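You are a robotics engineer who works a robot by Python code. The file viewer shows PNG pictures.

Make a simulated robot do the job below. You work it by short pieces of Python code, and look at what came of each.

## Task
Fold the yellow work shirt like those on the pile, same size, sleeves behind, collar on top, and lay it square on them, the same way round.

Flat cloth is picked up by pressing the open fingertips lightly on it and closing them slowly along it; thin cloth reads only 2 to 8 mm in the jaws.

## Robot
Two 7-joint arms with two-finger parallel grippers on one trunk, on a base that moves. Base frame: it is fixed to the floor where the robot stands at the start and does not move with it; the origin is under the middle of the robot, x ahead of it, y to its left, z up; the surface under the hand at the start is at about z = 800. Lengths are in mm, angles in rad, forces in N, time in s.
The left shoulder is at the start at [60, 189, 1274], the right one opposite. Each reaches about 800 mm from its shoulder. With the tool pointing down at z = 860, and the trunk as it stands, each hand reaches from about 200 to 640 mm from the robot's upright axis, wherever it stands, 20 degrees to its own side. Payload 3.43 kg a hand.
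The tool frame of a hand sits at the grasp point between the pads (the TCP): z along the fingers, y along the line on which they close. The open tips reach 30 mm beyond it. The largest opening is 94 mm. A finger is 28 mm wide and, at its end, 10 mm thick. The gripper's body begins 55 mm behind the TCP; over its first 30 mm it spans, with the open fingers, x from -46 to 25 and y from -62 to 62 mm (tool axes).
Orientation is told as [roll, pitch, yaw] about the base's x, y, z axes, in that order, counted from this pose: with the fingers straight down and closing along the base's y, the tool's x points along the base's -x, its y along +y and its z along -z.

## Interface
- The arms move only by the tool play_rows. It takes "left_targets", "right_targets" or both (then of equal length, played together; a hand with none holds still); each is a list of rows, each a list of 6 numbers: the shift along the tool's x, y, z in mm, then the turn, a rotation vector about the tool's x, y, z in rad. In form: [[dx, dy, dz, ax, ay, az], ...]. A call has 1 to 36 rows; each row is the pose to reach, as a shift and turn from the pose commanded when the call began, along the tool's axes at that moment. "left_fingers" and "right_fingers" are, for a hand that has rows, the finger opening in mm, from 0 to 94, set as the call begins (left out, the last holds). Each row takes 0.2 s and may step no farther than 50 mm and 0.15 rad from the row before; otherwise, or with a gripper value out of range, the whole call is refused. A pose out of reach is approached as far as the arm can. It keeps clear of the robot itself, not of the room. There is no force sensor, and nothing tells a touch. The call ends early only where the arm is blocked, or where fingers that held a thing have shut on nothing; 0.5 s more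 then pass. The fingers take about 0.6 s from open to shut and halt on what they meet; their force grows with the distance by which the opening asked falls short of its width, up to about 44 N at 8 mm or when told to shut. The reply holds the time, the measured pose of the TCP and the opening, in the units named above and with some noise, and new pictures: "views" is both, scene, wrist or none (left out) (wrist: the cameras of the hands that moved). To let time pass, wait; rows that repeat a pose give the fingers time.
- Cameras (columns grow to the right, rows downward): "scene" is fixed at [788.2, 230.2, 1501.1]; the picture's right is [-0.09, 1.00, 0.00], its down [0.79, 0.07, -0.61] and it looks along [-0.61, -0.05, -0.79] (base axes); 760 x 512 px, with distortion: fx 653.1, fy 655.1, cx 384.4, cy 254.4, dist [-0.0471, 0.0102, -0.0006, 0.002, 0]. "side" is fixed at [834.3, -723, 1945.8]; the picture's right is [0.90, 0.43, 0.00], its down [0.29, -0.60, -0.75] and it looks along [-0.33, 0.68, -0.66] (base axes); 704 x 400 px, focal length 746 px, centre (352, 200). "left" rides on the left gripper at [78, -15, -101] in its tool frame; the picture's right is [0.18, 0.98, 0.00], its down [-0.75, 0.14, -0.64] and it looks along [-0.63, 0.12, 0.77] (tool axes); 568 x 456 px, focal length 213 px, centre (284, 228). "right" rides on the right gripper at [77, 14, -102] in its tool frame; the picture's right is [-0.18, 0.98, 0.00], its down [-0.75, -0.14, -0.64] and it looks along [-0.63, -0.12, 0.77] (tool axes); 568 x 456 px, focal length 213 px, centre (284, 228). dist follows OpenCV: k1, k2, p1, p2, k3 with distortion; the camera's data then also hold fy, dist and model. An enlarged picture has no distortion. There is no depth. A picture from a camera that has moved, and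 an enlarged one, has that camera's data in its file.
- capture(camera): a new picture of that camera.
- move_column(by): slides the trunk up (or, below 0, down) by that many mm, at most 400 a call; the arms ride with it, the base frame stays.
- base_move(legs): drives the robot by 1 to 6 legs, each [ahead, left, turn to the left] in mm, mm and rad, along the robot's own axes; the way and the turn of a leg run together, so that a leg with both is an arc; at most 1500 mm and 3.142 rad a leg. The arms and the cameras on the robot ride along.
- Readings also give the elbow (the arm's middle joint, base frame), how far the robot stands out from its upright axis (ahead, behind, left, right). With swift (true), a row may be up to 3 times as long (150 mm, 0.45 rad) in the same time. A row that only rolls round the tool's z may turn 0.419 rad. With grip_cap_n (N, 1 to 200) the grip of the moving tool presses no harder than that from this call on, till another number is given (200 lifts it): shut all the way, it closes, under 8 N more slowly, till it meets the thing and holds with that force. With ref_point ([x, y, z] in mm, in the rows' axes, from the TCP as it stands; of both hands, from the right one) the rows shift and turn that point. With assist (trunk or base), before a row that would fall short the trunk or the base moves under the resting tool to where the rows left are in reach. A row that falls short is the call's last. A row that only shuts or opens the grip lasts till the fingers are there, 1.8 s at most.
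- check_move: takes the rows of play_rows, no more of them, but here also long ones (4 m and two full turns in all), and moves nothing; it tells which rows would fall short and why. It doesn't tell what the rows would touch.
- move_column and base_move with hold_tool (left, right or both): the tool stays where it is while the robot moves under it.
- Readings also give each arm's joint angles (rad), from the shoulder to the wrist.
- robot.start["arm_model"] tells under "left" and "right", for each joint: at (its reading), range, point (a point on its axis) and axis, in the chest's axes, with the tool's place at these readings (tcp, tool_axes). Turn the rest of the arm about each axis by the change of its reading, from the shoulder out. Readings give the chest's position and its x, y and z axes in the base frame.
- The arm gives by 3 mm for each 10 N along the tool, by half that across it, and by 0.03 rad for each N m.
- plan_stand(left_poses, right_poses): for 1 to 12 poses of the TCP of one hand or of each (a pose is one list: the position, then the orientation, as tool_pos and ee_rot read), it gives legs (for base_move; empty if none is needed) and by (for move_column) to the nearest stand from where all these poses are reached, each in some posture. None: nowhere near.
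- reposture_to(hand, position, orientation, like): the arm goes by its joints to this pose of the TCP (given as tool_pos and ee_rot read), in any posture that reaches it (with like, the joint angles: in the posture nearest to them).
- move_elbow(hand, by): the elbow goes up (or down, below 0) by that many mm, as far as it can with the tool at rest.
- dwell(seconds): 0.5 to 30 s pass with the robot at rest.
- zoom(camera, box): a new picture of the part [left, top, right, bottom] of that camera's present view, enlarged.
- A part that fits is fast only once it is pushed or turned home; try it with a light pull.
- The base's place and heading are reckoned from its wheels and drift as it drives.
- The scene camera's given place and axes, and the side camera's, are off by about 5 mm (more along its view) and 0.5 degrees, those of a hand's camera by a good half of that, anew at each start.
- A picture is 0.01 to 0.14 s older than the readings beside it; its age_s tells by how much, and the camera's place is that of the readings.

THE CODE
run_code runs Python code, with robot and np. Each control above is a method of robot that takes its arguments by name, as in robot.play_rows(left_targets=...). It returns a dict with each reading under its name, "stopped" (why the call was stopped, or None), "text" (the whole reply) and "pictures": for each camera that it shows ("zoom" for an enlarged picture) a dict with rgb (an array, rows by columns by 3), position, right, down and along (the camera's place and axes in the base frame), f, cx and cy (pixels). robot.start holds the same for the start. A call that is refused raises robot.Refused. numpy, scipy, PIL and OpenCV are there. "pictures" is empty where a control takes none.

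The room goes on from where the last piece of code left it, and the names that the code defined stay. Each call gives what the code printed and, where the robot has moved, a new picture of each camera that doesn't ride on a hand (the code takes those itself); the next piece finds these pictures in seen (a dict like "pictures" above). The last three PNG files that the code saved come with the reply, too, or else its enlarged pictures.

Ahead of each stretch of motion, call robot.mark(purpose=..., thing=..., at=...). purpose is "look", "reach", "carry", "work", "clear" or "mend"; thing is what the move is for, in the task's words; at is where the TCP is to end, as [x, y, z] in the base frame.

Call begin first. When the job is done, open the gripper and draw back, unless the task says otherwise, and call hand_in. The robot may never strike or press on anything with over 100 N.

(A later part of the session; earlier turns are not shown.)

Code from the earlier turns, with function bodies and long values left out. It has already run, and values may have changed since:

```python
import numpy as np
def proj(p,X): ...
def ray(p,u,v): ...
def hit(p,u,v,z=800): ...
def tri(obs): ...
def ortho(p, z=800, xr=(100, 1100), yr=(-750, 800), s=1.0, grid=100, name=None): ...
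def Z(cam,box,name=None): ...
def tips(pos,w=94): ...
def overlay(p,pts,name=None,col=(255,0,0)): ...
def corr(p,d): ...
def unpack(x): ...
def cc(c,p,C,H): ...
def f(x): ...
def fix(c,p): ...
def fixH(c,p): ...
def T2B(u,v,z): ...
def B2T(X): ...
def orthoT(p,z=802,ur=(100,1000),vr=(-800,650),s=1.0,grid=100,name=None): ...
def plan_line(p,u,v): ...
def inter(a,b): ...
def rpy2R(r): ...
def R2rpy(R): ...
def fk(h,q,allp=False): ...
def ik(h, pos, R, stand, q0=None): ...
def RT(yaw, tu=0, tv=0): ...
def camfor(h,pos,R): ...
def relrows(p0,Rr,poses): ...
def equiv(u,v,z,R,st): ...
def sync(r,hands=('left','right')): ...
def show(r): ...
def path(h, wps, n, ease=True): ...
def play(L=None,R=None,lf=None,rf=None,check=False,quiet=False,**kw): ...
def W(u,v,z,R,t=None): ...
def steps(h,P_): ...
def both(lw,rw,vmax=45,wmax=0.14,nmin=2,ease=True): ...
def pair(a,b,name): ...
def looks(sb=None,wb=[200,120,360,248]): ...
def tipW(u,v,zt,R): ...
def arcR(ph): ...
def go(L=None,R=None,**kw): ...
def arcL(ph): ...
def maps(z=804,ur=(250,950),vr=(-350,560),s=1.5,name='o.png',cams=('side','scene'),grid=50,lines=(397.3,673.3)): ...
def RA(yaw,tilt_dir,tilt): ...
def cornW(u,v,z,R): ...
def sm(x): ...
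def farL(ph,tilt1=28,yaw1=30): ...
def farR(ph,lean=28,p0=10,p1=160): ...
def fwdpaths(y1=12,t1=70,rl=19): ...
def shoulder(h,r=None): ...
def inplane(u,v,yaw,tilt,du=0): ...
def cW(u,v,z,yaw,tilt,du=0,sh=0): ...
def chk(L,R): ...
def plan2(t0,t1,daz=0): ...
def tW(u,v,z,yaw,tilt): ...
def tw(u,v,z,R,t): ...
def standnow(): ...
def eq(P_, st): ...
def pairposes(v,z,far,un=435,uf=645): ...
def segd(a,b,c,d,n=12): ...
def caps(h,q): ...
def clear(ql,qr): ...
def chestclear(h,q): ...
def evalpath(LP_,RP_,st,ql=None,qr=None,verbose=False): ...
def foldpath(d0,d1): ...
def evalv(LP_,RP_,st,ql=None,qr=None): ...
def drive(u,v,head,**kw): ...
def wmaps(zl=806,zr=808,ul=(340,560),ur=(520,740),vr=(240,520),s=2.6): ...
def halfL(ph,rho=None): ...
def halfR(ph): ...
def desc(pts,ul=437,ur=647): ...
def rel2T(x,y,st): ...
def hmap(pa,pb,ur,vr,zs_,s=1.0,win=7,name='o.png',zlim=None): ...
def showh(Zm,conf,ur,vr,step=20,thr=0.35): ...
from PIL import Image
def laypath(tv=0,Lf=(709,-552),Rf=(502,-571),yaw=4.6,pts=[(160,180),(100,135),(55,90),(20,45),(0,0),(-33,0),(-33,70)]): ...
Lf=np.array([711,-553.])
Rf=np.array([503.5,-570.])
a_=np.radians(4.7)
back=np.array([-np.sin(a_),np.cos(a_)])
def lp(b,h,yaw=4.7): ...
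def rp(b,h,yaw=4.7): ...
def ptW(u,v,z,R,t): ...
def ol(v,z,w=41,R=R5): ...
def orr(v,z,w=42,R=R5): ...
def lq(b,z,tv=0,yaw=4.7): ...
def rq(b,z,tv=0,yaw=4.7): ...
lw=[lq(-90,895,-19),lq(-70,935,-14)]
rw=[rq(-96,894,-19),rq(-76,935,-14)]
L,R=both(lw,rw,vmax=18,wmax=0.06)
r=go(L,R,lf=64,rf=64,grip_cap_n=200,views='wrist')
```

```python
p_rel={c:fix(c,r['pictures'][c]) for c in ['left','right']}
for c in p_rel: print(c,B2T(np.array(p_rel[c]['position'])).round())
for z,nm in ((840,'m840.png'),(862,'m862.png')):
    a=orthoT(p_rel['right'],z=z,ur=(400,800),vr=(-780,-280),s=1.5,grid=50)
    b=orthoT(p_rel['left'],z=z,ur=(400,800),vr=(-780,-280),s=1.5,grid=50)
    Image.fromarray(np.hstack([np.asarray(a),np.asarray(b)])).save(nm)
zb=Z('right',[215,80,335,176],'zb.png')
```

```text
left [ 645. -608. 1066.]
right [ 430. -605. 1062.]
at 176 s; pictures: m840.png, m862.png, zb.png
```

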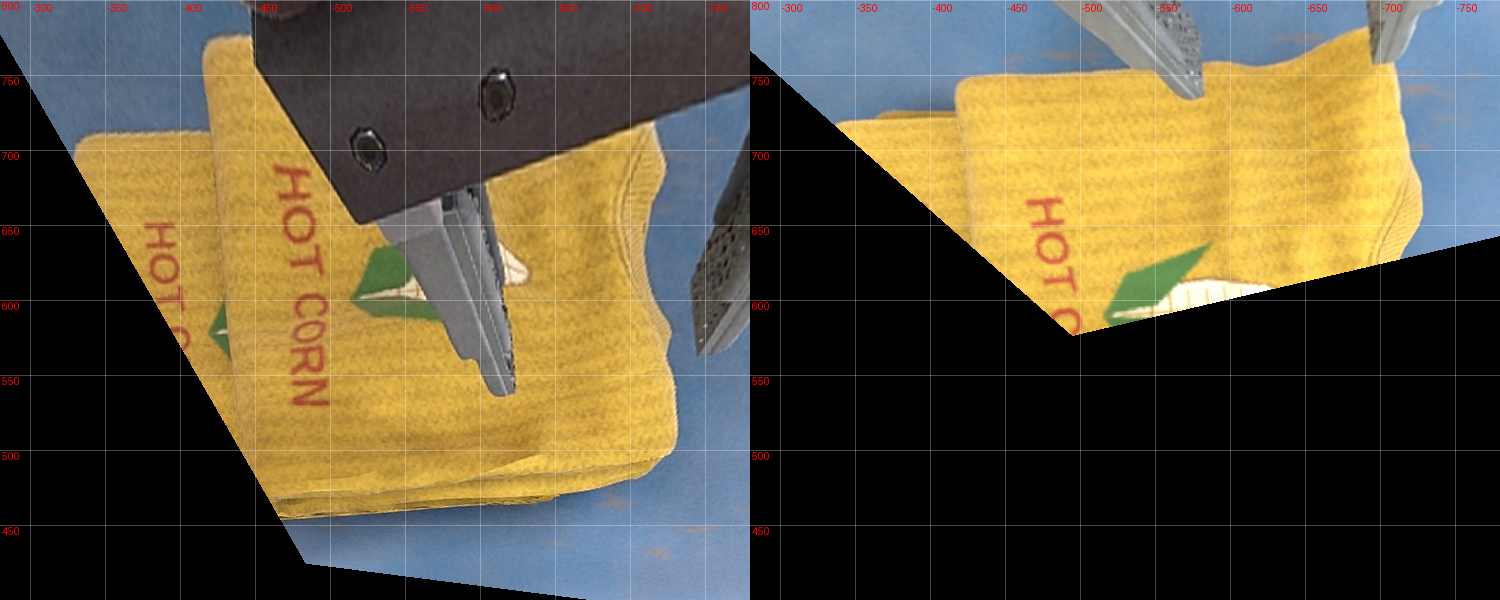

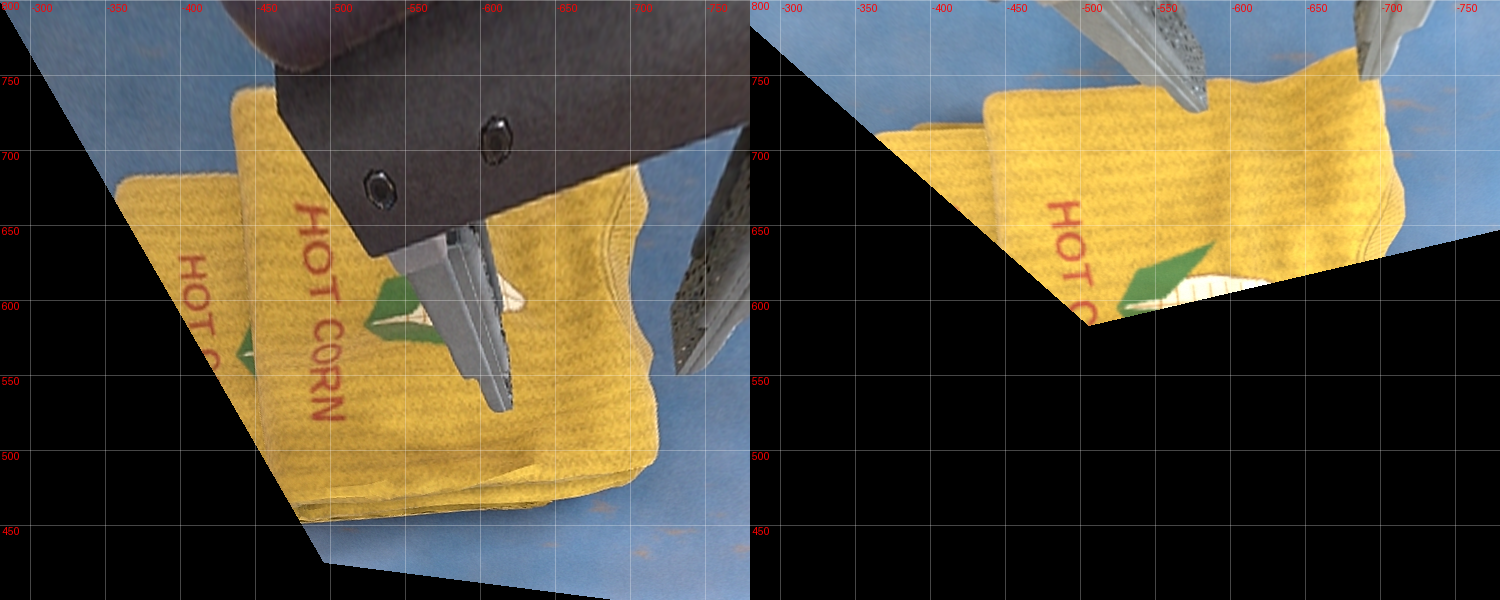

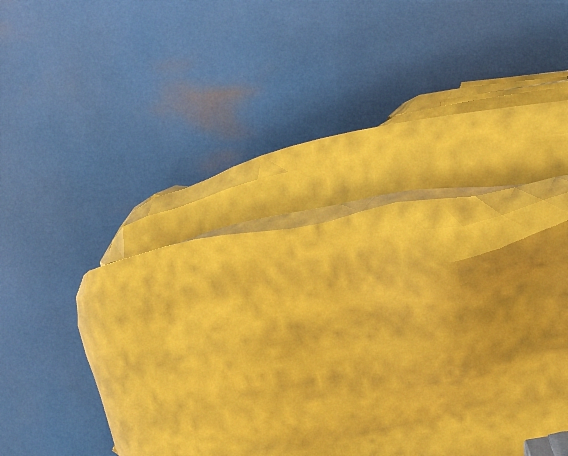

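```python
robot.mark(purpose='reach',thing='yellow work shirt, fold edge at both corners',at=[float(x) for x in rq(103,846,-12)[0]])
lw=[lq(20,930,-13),lq(107,895,-12)]
rw=[rq(15,930,-13),rq(103,895,-12)]
evalv(lw+[lq(107,845,-12),lq(90,848,-12),lq(110,865,-15)],rw+[rq(103,845,-12),rq(86,848,-12),rq(106,865,-15)],standnow())
L,R=both(lw,rw,vmax=35)
print(len(L))
r=go(L,R,lf=56,rf=56,views='wrist')
if r:
    if r['stopped']: sync(r)
    Image.fromarray(np.hstack([r['pictures']['left']['rgb'],r['pictures']['right']['rgb']])).save('w.png')
    p_h={c:fix(c,r['pictures'][c]) for c in ['left','right']}
    for c in p_h: print(c,B2T(np.array(p_h[c]['position'])).round())
    for z,nm in ((840,'m840.png'),(855,'m855.png')):
        a=orthoT(p_h['right'],z=z,ur=(420,780),vr=(-580,-290),s=2.2,grid=20)
        b=orthoT(p_h['left'],z=z,ur=(420,780),vr=(-580,-290),s=2.2,grid=20)
        Image.fromarray(np.hstack([np.asarray(a),np.asarray(b)])).save(nm)
```

```text
[ 709 -526  959] err 0 0 clr 45 (5, 4) chest 242 134 [0.  1.1 0.3 1.2 0.5 0.5 0.2] [-0.7  1.   0.4  1.5 -0.6  0.4  0.6]
[ 702 -440  924] err 0 0 clr 45 (5, 4) chest 238 94 [ 0.2  1.1  0.4  1.3  0.6  0.4 -0.1] [-0.9  1.1  0.3  1.3 -0.4  0.5  0.7]
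[ 702 -440  874] err 0 0 clr 45 (5, 4) chest 220 81 [ 0.2  1.3  0.4  1.1  0.6  0.4 -0.2] [-0.9  1.3  0.3  1.2 -0.5  0.4  0.7]
[ 704 -457  877] err 0 0 clr 45 (5, 4) chest 220 90 [ 0.2  1.3  0.4  1.1  0.6  0.4 -0.1] [-0.9  1.3  0.3  1.2 -0.5  0.4  0.7]
[ 702 -436  894] err 0 0 clr 45 (5, 4) chest 223 78 [ 0.2  1.2  0.5  1.1  0.7  0.4 -0.3] [-1.   1.2  0.3  1.2 -0.5  0.5  0.8]
7
t=177.7 stopped=None
 left: T=[ 702.  -439.3  924.7] err=[-0.2  0.8  0.4] rerr=[-0.005 -0.002 -0.002] w=55.7 q=[0.211, 1.084, 0.403, 1.286, 0.616, 0.354, -0.162]
 right: T=[ 495.5 -460.3  924.3] err=[ 0.5  0.8 -0. ] rerr=[-0.006 -0.001 -0.004] w=56.3 q=[-0.93, 1.103, 0.356, 1.337, -0.456, 0.468, 0.726]
left [ 631. -435. 1026.]
right [ 415. -429. 1022.]
at 178 s; pictures: scene, side, w.png, m840.png, m855.png
```

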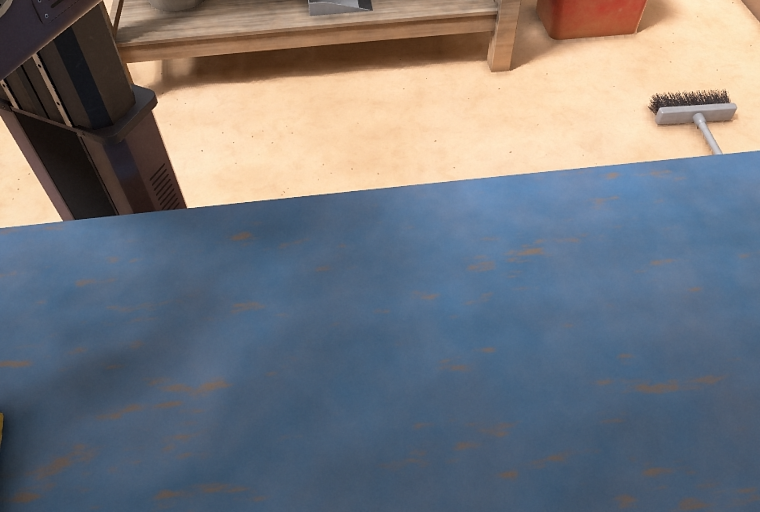

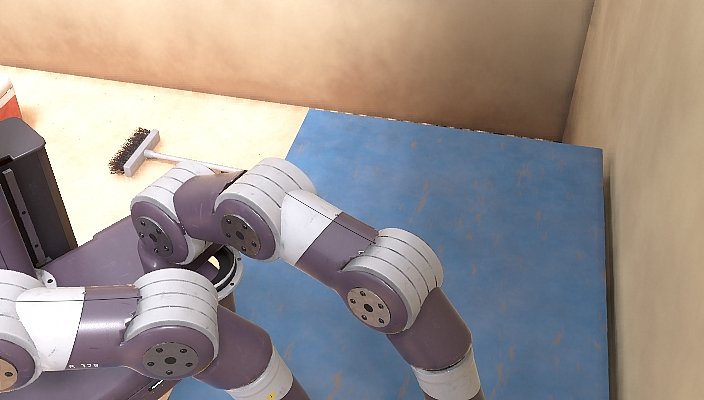

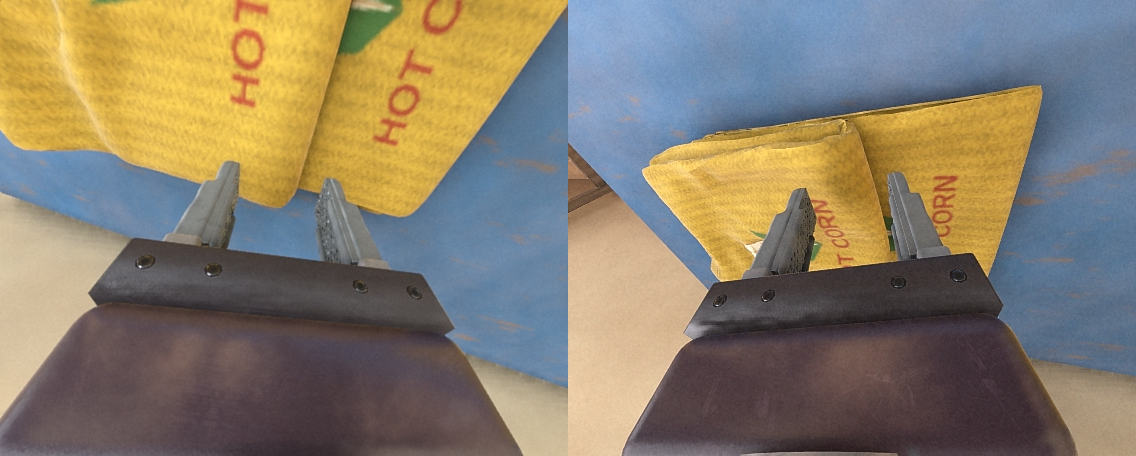

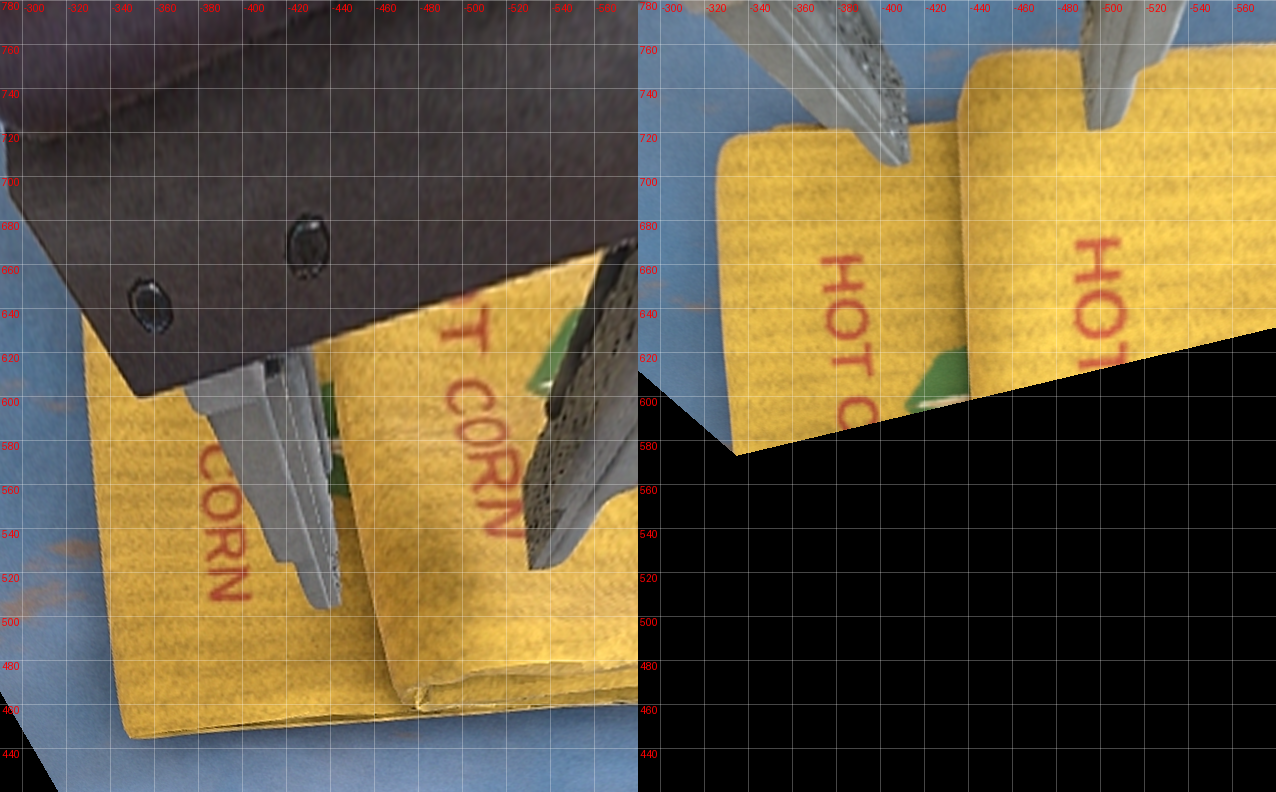

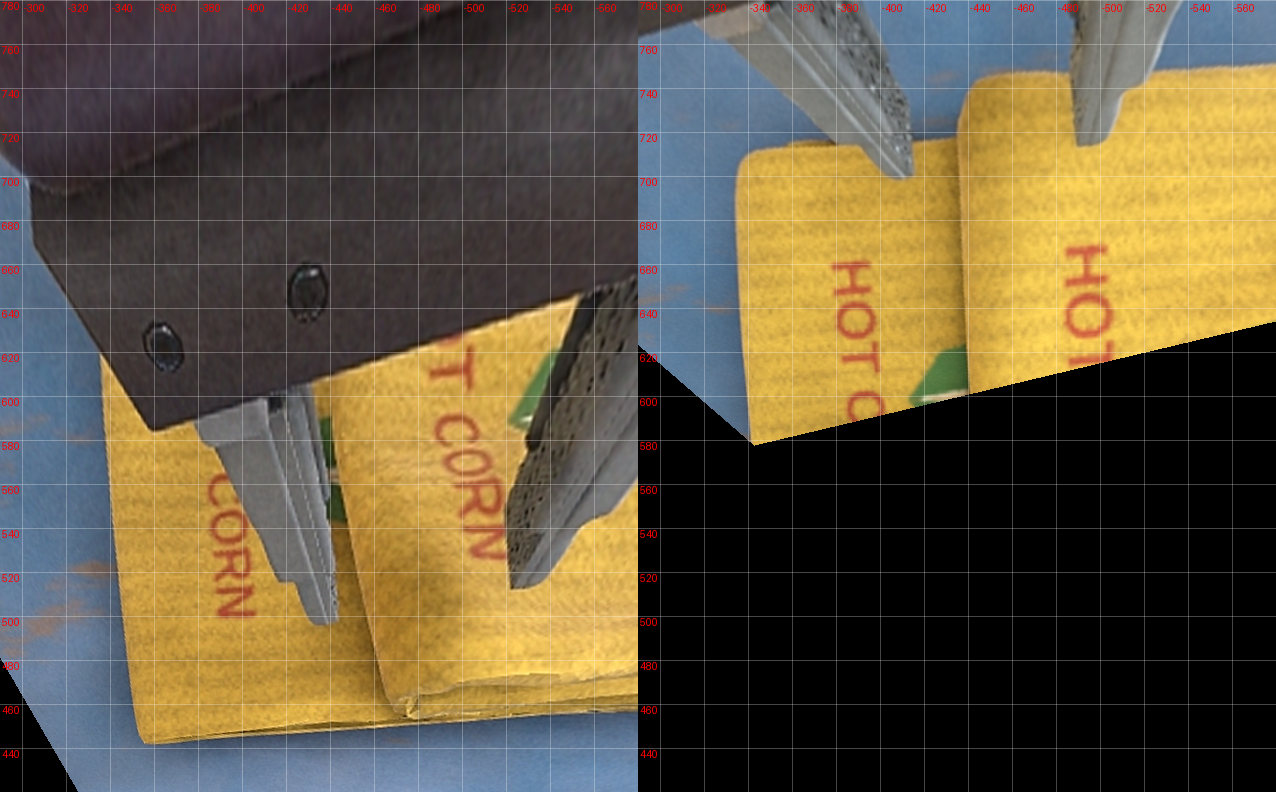

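```python
lw=[lq(107,865,-10),lq(107,848,-9)]
rw=[rq(102,865,-10),rq(102,848,-9)]
L,R=both(lw,rw,vmax=16)
print(len(L))
r=go(L,R,views='wrist')
if r:
    if r['stopped']: sync(r)
    Image.fromarray(np.hstack([r['pictures']['left']['rgb'],r['pictures']['right']['rgb']])).save('w.png')
    za=Z('left',[180,100,380,260],'za.png'); zb=Z('right',[180,90,380,250],'zb.png')
```

```text
4
t=178.9 stopped=None
 left: T=[ 702.4 -441.2  878.4] err=[0.2 0.5 0.8] rerr=[-0.003 -0.006 -0.   ] w=55.7 q=[0.185, 1.255, 0.344, 1.19, 0.483, 0.325, -0.016]
 right: T=[ 495.7 -463.7  877.8] err=[ 0.5 -0.1  0.2] rerr=[-0.001  0.003  0.001] w=56.3 q=[-0.897, 1.237, 0.349, 1.246, -0.398, 0.391, 0.644]
at 179 s; pictures: scene, side, w.png, za.png, zb.png
```

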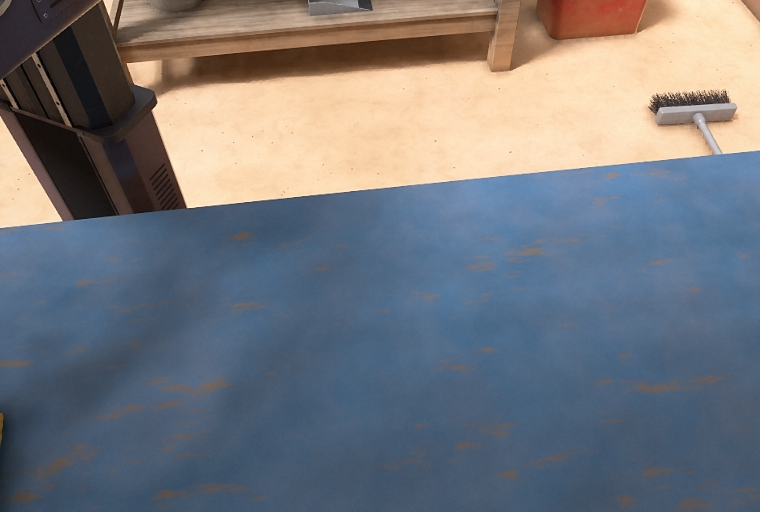

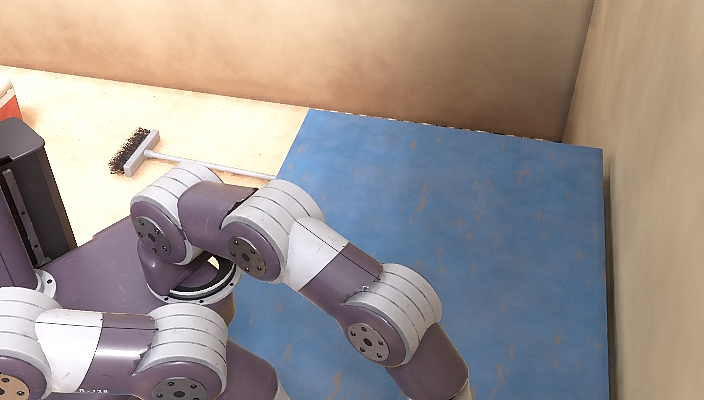

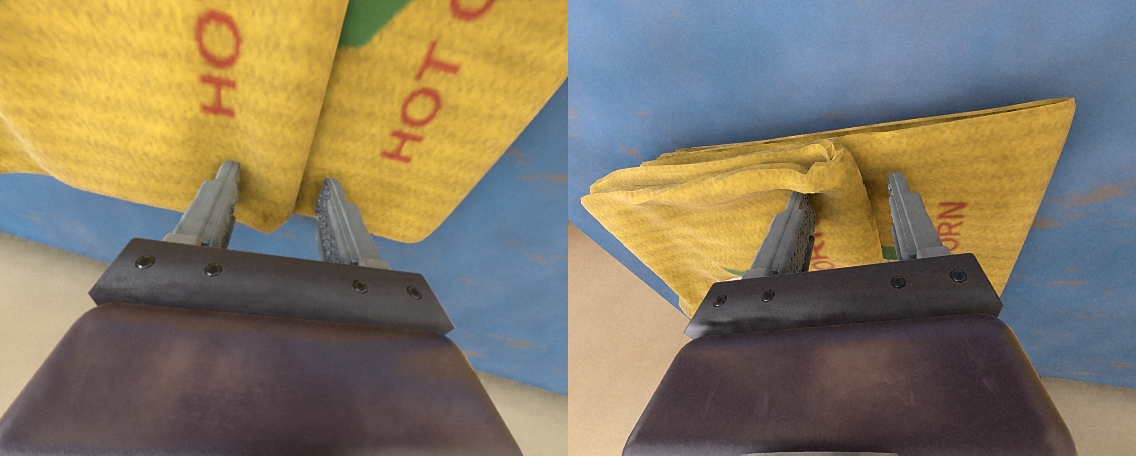

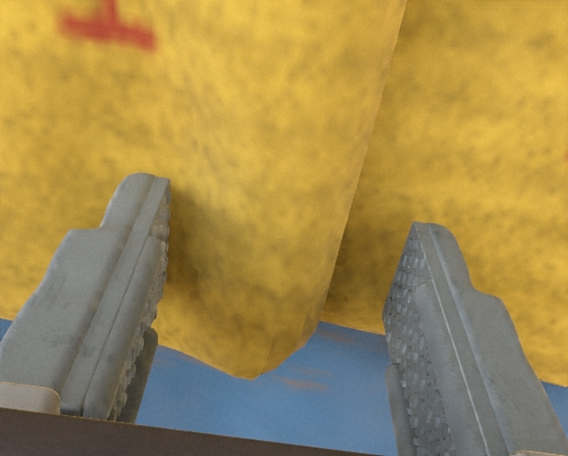

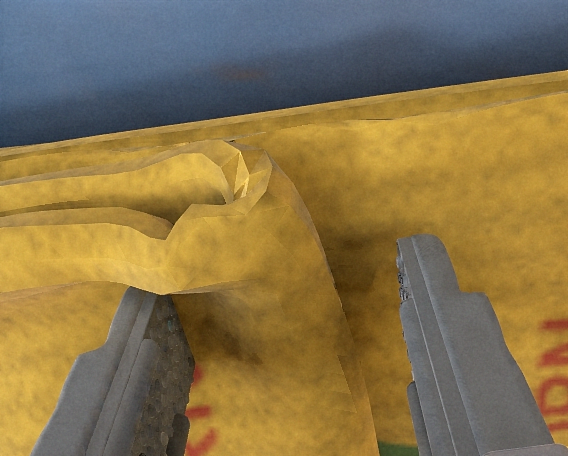

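```python
L,R=both([lq(107,845,-9)],[rq(102,844,-9)],vmax=8,nmin=1)
r=go(L,R)
assert r and not r['stopped']
L,R=both([lq(87,847,-15)],[rq(82,846,-15)],vmax=7,ease=False)
print(len(L))
r=go(L,R,lf=0,rf=0,grip_cap_n=30,views='wrist')
if r:
    if r['stopped']: sync(r)
    Image.fromarray(np.hstack([r['pictures']['left']['rgb'],r['pictures']['right']['rgb']])).save('w.png')
    za=Z('left',[180,100,380,260],'za.png'); zb=Z('right',[180,90,380,250],'zb.png')
```

```text
t=179.6 stopped=None
 left: T=[ 702.1 -440.6  875.9] err=[-0.1  1.1  1.3] rerr=[-0.004 -0.005  0.001] w=55.7 q=[0.185, 1.265, 0.344, 1.18, 0.487, 0.325, -0.019]
 right: T=[ 495.4 -463.5  874.1] err=[0.3 0.2 0.5] rerr=[-0.001  0.001  0.001] w=56.3 q=[-0.897, 1.251, 0.347, 1.236, -0.4, 0.389, 0.646]
3
t=180.7 stopped=None
 left: T=[ 704.2 -457.4  878.1] err=[0.3 1.2 2.1] rerr=[ 0.    -0.004  0.001] w=22.0 q=[0.194, 1.237, 0.424, 1.107, 0.742, 0.367, -0.262]
 right: T=[ 497.1 -479.6  875.8] err=[0.3 0.9 0.8] rerr=[-0.004  0.001  0.002] w=22.0 q=[-0.908, 1.257, 0.367, 1.197, -0.559, 0.482, 0.796]
at 181 s; pictures: scene, side, w.png, za.png, zb.png
```

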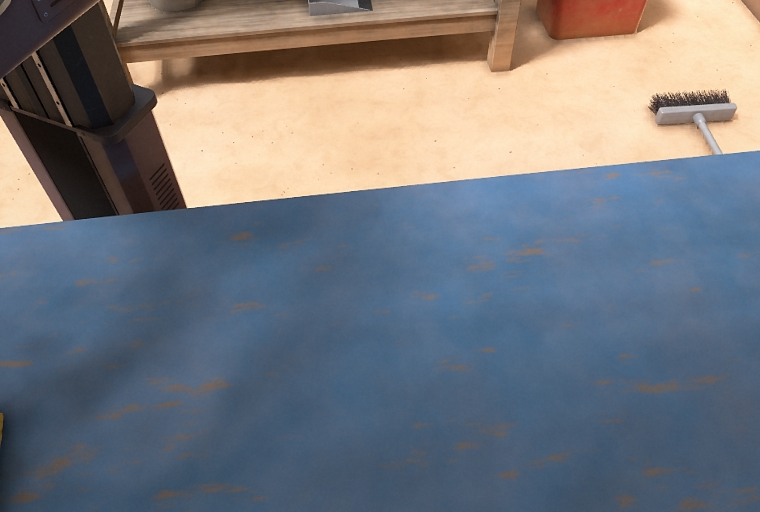

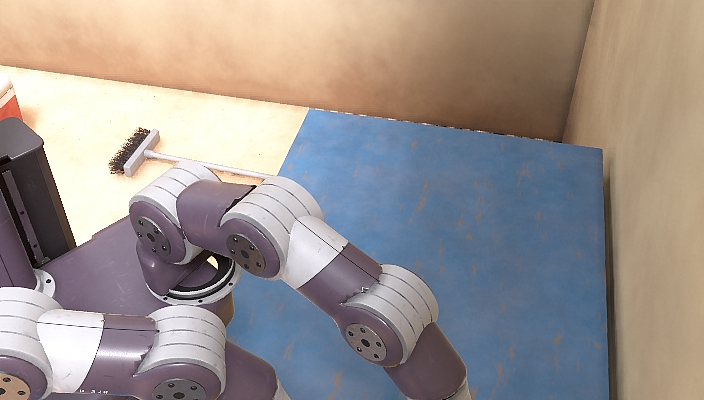

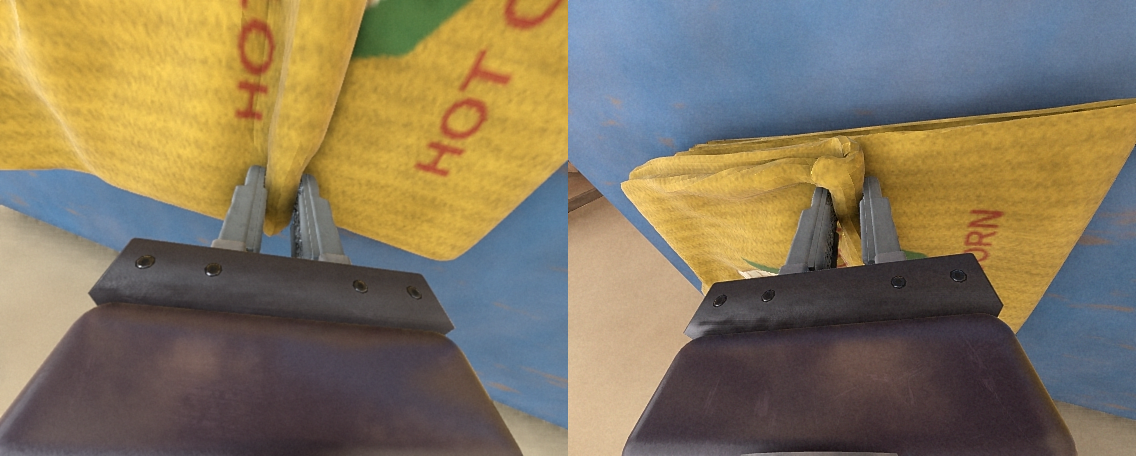

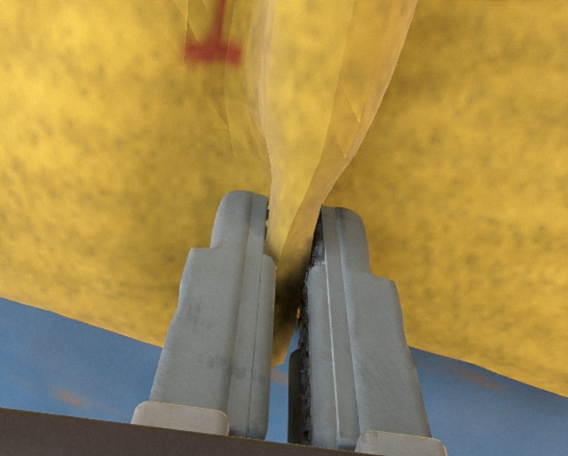

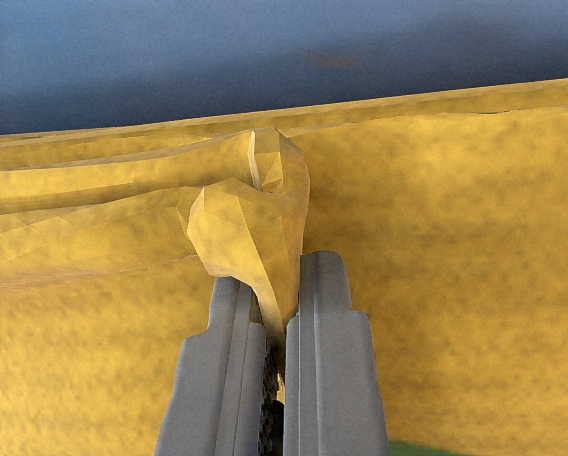

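```python
rr=robot.capture(camera='left'); print(rr['left_grip_width'],rr['right_grip_width']) if 'left_grip_width' in rr else print(rr['text'][:300])
nrm=np.array([np.cos(a_),np.sin(a_)])
def lq(b,z,tv=0,yaw=4.7,s=0): return tipW(*(Lf+back*b+nrm*s),z,RT(yaw,0,tv))
def rq(b,z,tv=0,yaw=4.7,s=0): return tipW(*(Rf+back*b+nrm*s),z,RT(yaw,0,tv))
for tv in (-15,-8,0):
    print(tv)
    evalv([lq(140,860,(tv-15)/2),lq(197,856,tv,s=-6),lq(215,856,tv,s=-6),lq(215,905,tv,s=-6)],[rq(140,860,(tv-15)/2),rq(198,856,tv,s=-6),rq(216,856,tv,s=-6),rq(216,905,tv,s=-6)],standnow())
```

```text
taken
-15
[ 700 -406  889] err 0 0 clr 45 (5, 4) chest 221 60 [ 0.3  1.1  0.5  1.2  0.8  0.4 -0.4] [-1.   1.3  0.3  1.2 -0.4  0.6  0.8]
[ 689 -349  885] err 0 0 clr 35 (1, 2) chest 206 28 [ 0.4  1.1  0.6  1.2  0.8  0.4 -0.6] [-1.1  1.4  0.3  1.1 -0.4  0.7  0.8]
[ 687 -331  885] err 0 0 clr 30 (1, 2) chest 201 19 [ 0.5  1.1  0.6  1.2  0.8  0.4 -0.6] [-1.2  1.4  0.2  1.  -0.3  0.7  0.8]
[ 687 -331  934] err 0 0 clr 25 (1, 2) chest 215 36 [ 0.5  0.9  0.6  1.3  0.8  0.4 -0.6] [-1.2  1.2  0.2  1.1 -0.3  0.7  0.8]
-8
[ 700 -407  889] err 0 0 clr 45 (5, 4) chest 227 67 [ 0.3  1.2  0.4  1.2  0.6  0.3 -0.2] [-1.   1.2  0.3  1.2 -0.4  0.5  0.7]
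[ 689 -353  886] err 0 0 clr 39 (1, 2) chest 221 42 [ 0.4  1.1  0.5  1.3  0.5  0.3 -0.3] [-1.1  1.3  0.3  1.1 -0.2  0.5  0.7]
[ 687 -335  886] err 0 0 clr 35 (1, 2) chest 216 33 [ 0.4  1.1  0.5  1.3  0.6  0.3 -0.3] [-1.1  1.3  0.3  1.1 -0.2  0.5  0.7]
[ 687 -335  935] err 0 0 clr 34 (1, 2) chest 228 50 [ 0.4  1.   0.5  1.4  0.5  0.3 -0.3] [-1.1  1.2  0.3  1.2 -0.2  0.6  0.7]
0
[ 700 -410  890] err 0 0 clr 45 (5, 4) chest 230 76 [ 0.2  1.2  0.4  1.2  0.4  0.3 -0. ] [-1.   1.2  0.3  1.2 -0.3  0.4  0.6]
[ 689 -357  886] err 0 0 clr 45 (5, 4) chest 230 58 [0.3 1.2 0.4 1.3 0.  0.3 0.3] [-1.   1.2  0.3  1.2  0.   0.4  0.4]
[ 687 -339  886] err 0 0 clr 42 (1, 2) chest 227 49 [0.3 1.2 0.4 1.3 0.  0.3 0.3] [-1.1  1.3  0.3  1.2  0.   0.4  0.4]
[ 687 -339  935] err 0 0 clr 43 (1, 2) chest 238 63 [0.3 1.  0.4 1.4 0.  0.3 0.3] [-1.1  1.1  0.3  1.3  0.   0.4  0.4]
at 181 s; pictures: none, as the robot has not moved
```

```python
robot.mark(purpose='carry',thing='yellow work shirt, back square onto the pile',at=[float(x) for x in rq(198,850,-5,s=-6)[0]])
lw=[lq(98,857,-14,s=-1),lq(140,860,-10,s=-4),lq(183,858,-5,s=-6)]
rw=[rq(94,856,-14,s=-1),rq(138,859,-10,s=-4),rq(184,857,-5,s=-6)]
L,R=both(lw,rw,vmax=14)
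print(len(L))
r=go(L,R,views='wrist')
if r:
    if r['stopped']: sync(r)
    Image.fromarray(np.hstack([r['pictures']['left']['rgb'],r['pictures']['right']['rgb']])).save('w.png')
    za=Z('left',[0,0,284,228],'za.png'); zb=Z('right',[20,100,320,340],'zb.png')
```

```text
10
t=183.8 stopped=None
 left: T=[ 690.4 -367.6  888.4] err=[0.4 0.9 0.5] rerr=[-0.008  0.001 -0.001] w=8.6 q=[0.312, 1.155, 0.391, 1.337, 0.374, 0.253, -0.047]
 right: T=[ 483.4 -384.2  887.1] err=[0.9 0.3 0.2] rerr=[-0.005  0.002  0.002] w=8.6 q=[-1.047, 1.243, 0.318, 1.213, -0.197, 0.421, 0.6]
at 184 s; pictures: scene, side, w.png, za.png, zb.png
```

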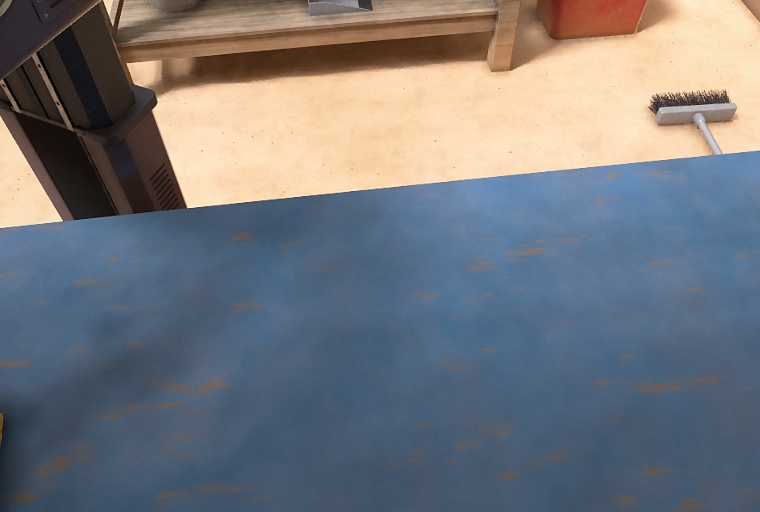

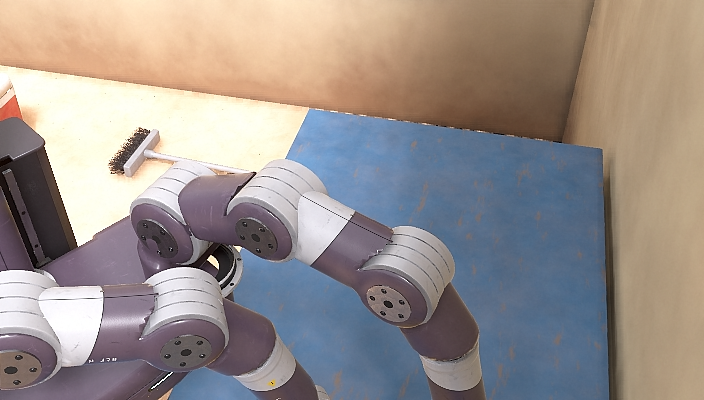

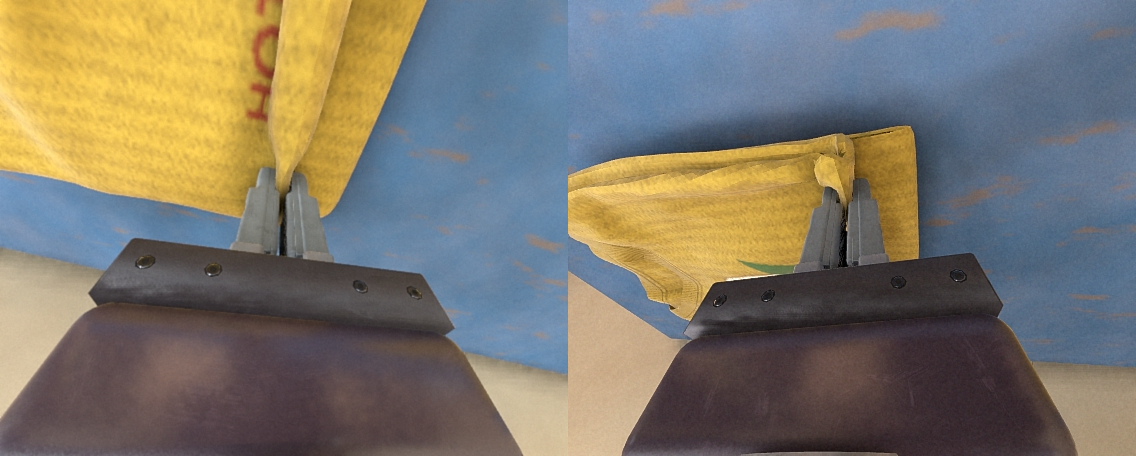

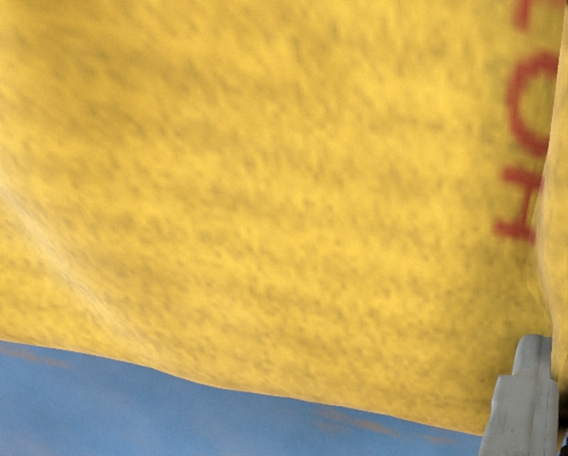

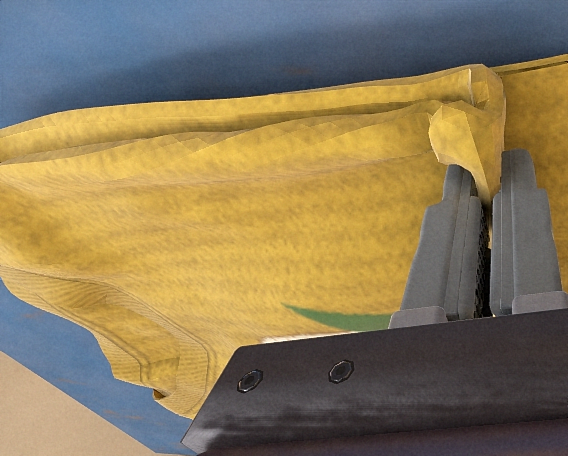

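```python
p_b={c:fix(c,r['pictures'][c]) for c in ['left','right']}
for c in p_b: print(c,B2T(np.array(p_b[c]['position'])).round())
for z,nm in ((840,'m840.png'),(862,'m862.png')):
    a=orthoT(p_b['right'],z=z,ur=(400,800),vr=(-760,-290),s=1.6,grid=50)
    b=orthoT(p_b['left'],z=z,ur=(400,800),vr=(-760,-290),s=1.6,grid=50)
    Image.fromarray(np.hstack([np.asarray(a),np.asarray(b)])).save(nm)
zb=Z('right',[0,140,230,324],'zb.png')
```

```text
left [ 619. -375.  990.]
right [ 403. -365.  988.]
at 184 s; pictures: m840.png, m862.png, zb.png
```

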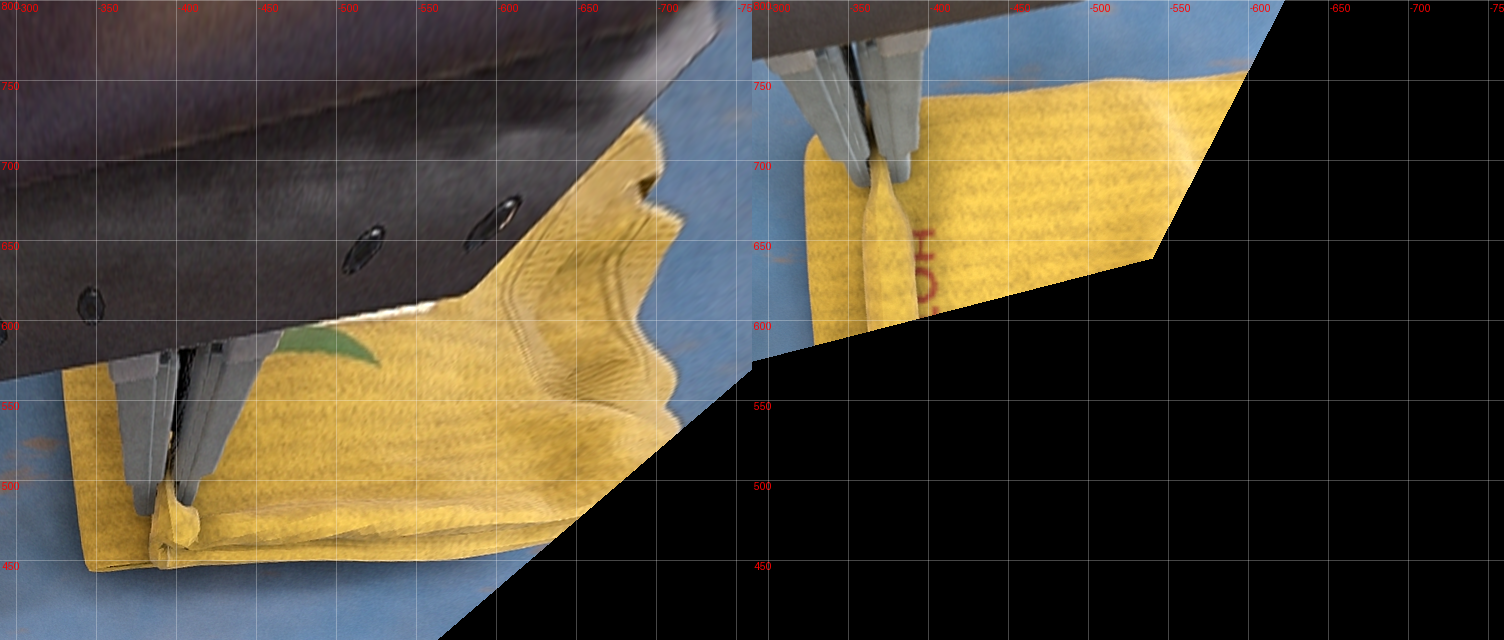

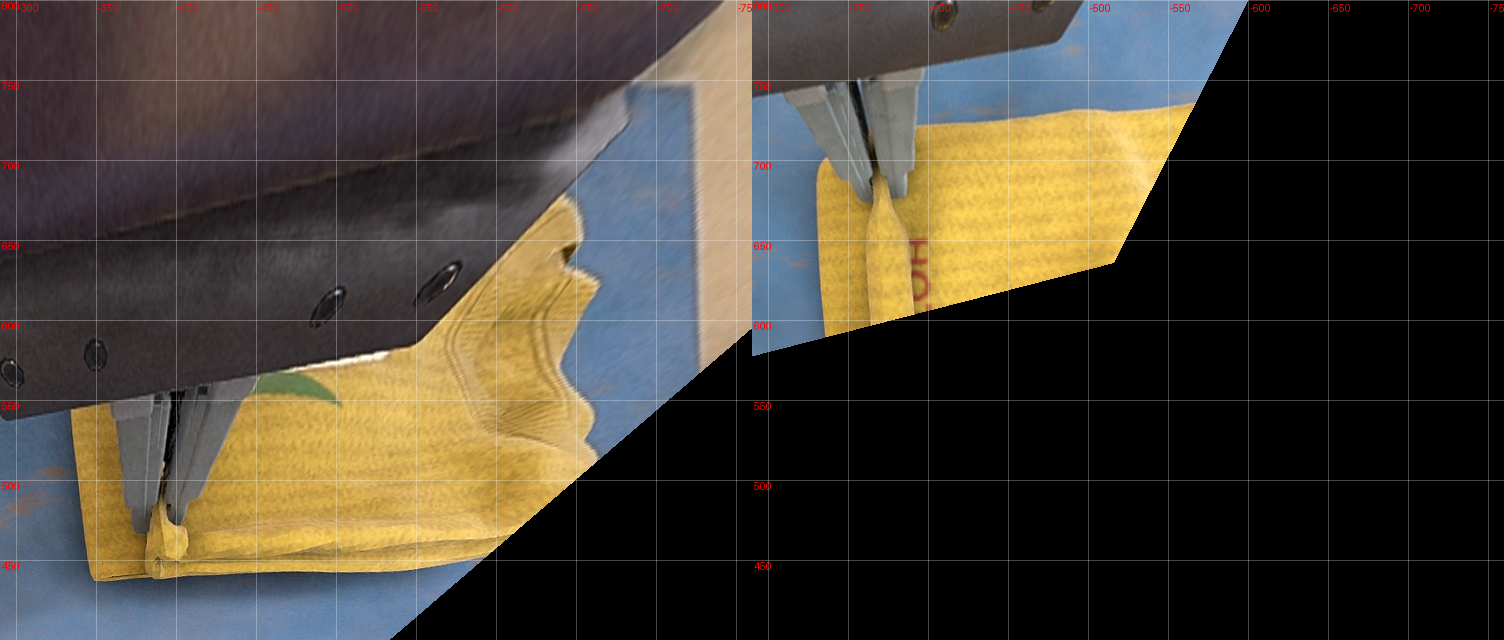

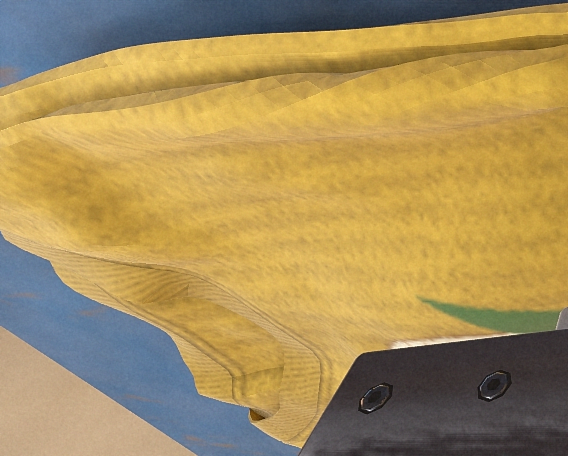

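```python
L,R=both([lq(192,853,-5,s=-5)],[rq(193,852,-5,s=-5)],vmax=6)
r=go(L,R)
assert r and not r['stopped']
robot.mark(purpose='clear',thing='yellow work shirt, fold edge',at=[float(x) for x in rq(190,915,-3,s=-5)[0]])
L,R=both([lq(206,866,-5,s=-5),lq(205,892,-4,s=-5),lq(185,918,-3,s=-3)],[rq(207,865,-5,s=-5),rq(206,892,-4,s=-5),rq(186,918,-3,s=-5)],vmax=20)
print(len(L))
r=go(L,R,lf=50,rf=50,grip_cap_n=200,views='wrist')
if r:
    if r['stopped']: sync(r)
    Image.fromarray(np.hstack([r['pictures']['left']['rgb'],r['pictures']['right']['rgb']])).save('w.png')
    p_c={c:fix(c,r['pictures'][c]) for c in ['left','right']}
    for c in p_c: print(c,B2T(np.array(p_c[c]['position'])).round())
    a=orthoT(p_c['right'],z=858,ur=(400,800),vr=(-760,-290),s=1.6,grid=50)
    b=orthoT(p_c['left'],z=858,ur=(400,800),vr=(-760,-290),s=1.6,grid=50)
    Image.fromarray(np.hstack([np.asarray(a),np.asarray(b)])).save('m858.png')
    zb=Z('right',[30,80,330,320],'zb.png')
```

```text
t=184.9 stopped=None
 left: T=[ 690.4 -359.2  883. ] err=[0.1 0.3 0.1] rerr=[-0.008  0.001 -0.001] w=8.6 q=[0.333, 1.168, 0.4, 1.323, 0.382, 0.25, -0.079]
 right: T=[ 482.9 -375.4  882.9] err=[0.2 0.  1. ] rerr=[-0.008  0.002  0.002] w=8.6 q=[-1.066, 1.271, 0.305, 1.182, -0.192, 0.438, 0.614]
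5
t=186.5 stopped=None
 left: T=[ 692.3 -366.8  948.5] err=[-0.5  0.5  0.5] rerr=[-0.002  0.    -0.   ] w=49.9 q=[0.297, 0.993, 0.353, 1.491, 0.182, 0.295, 0.157]
 right: T=[ 483.8 -383.3  947.7] err=[ 0.5  0.2 -0.3] rerr=[0.002 0.005 0.002] w=49.5 q=[-1.033, 1.045, 0.335, 1.363, -0.105, 0.424, 0.499]
left [ 621. -378. 1049.]
right [ 404. -369. 1050.]
at 186 s; pictures: scene, side, w.png, m858.png, zb.png
```

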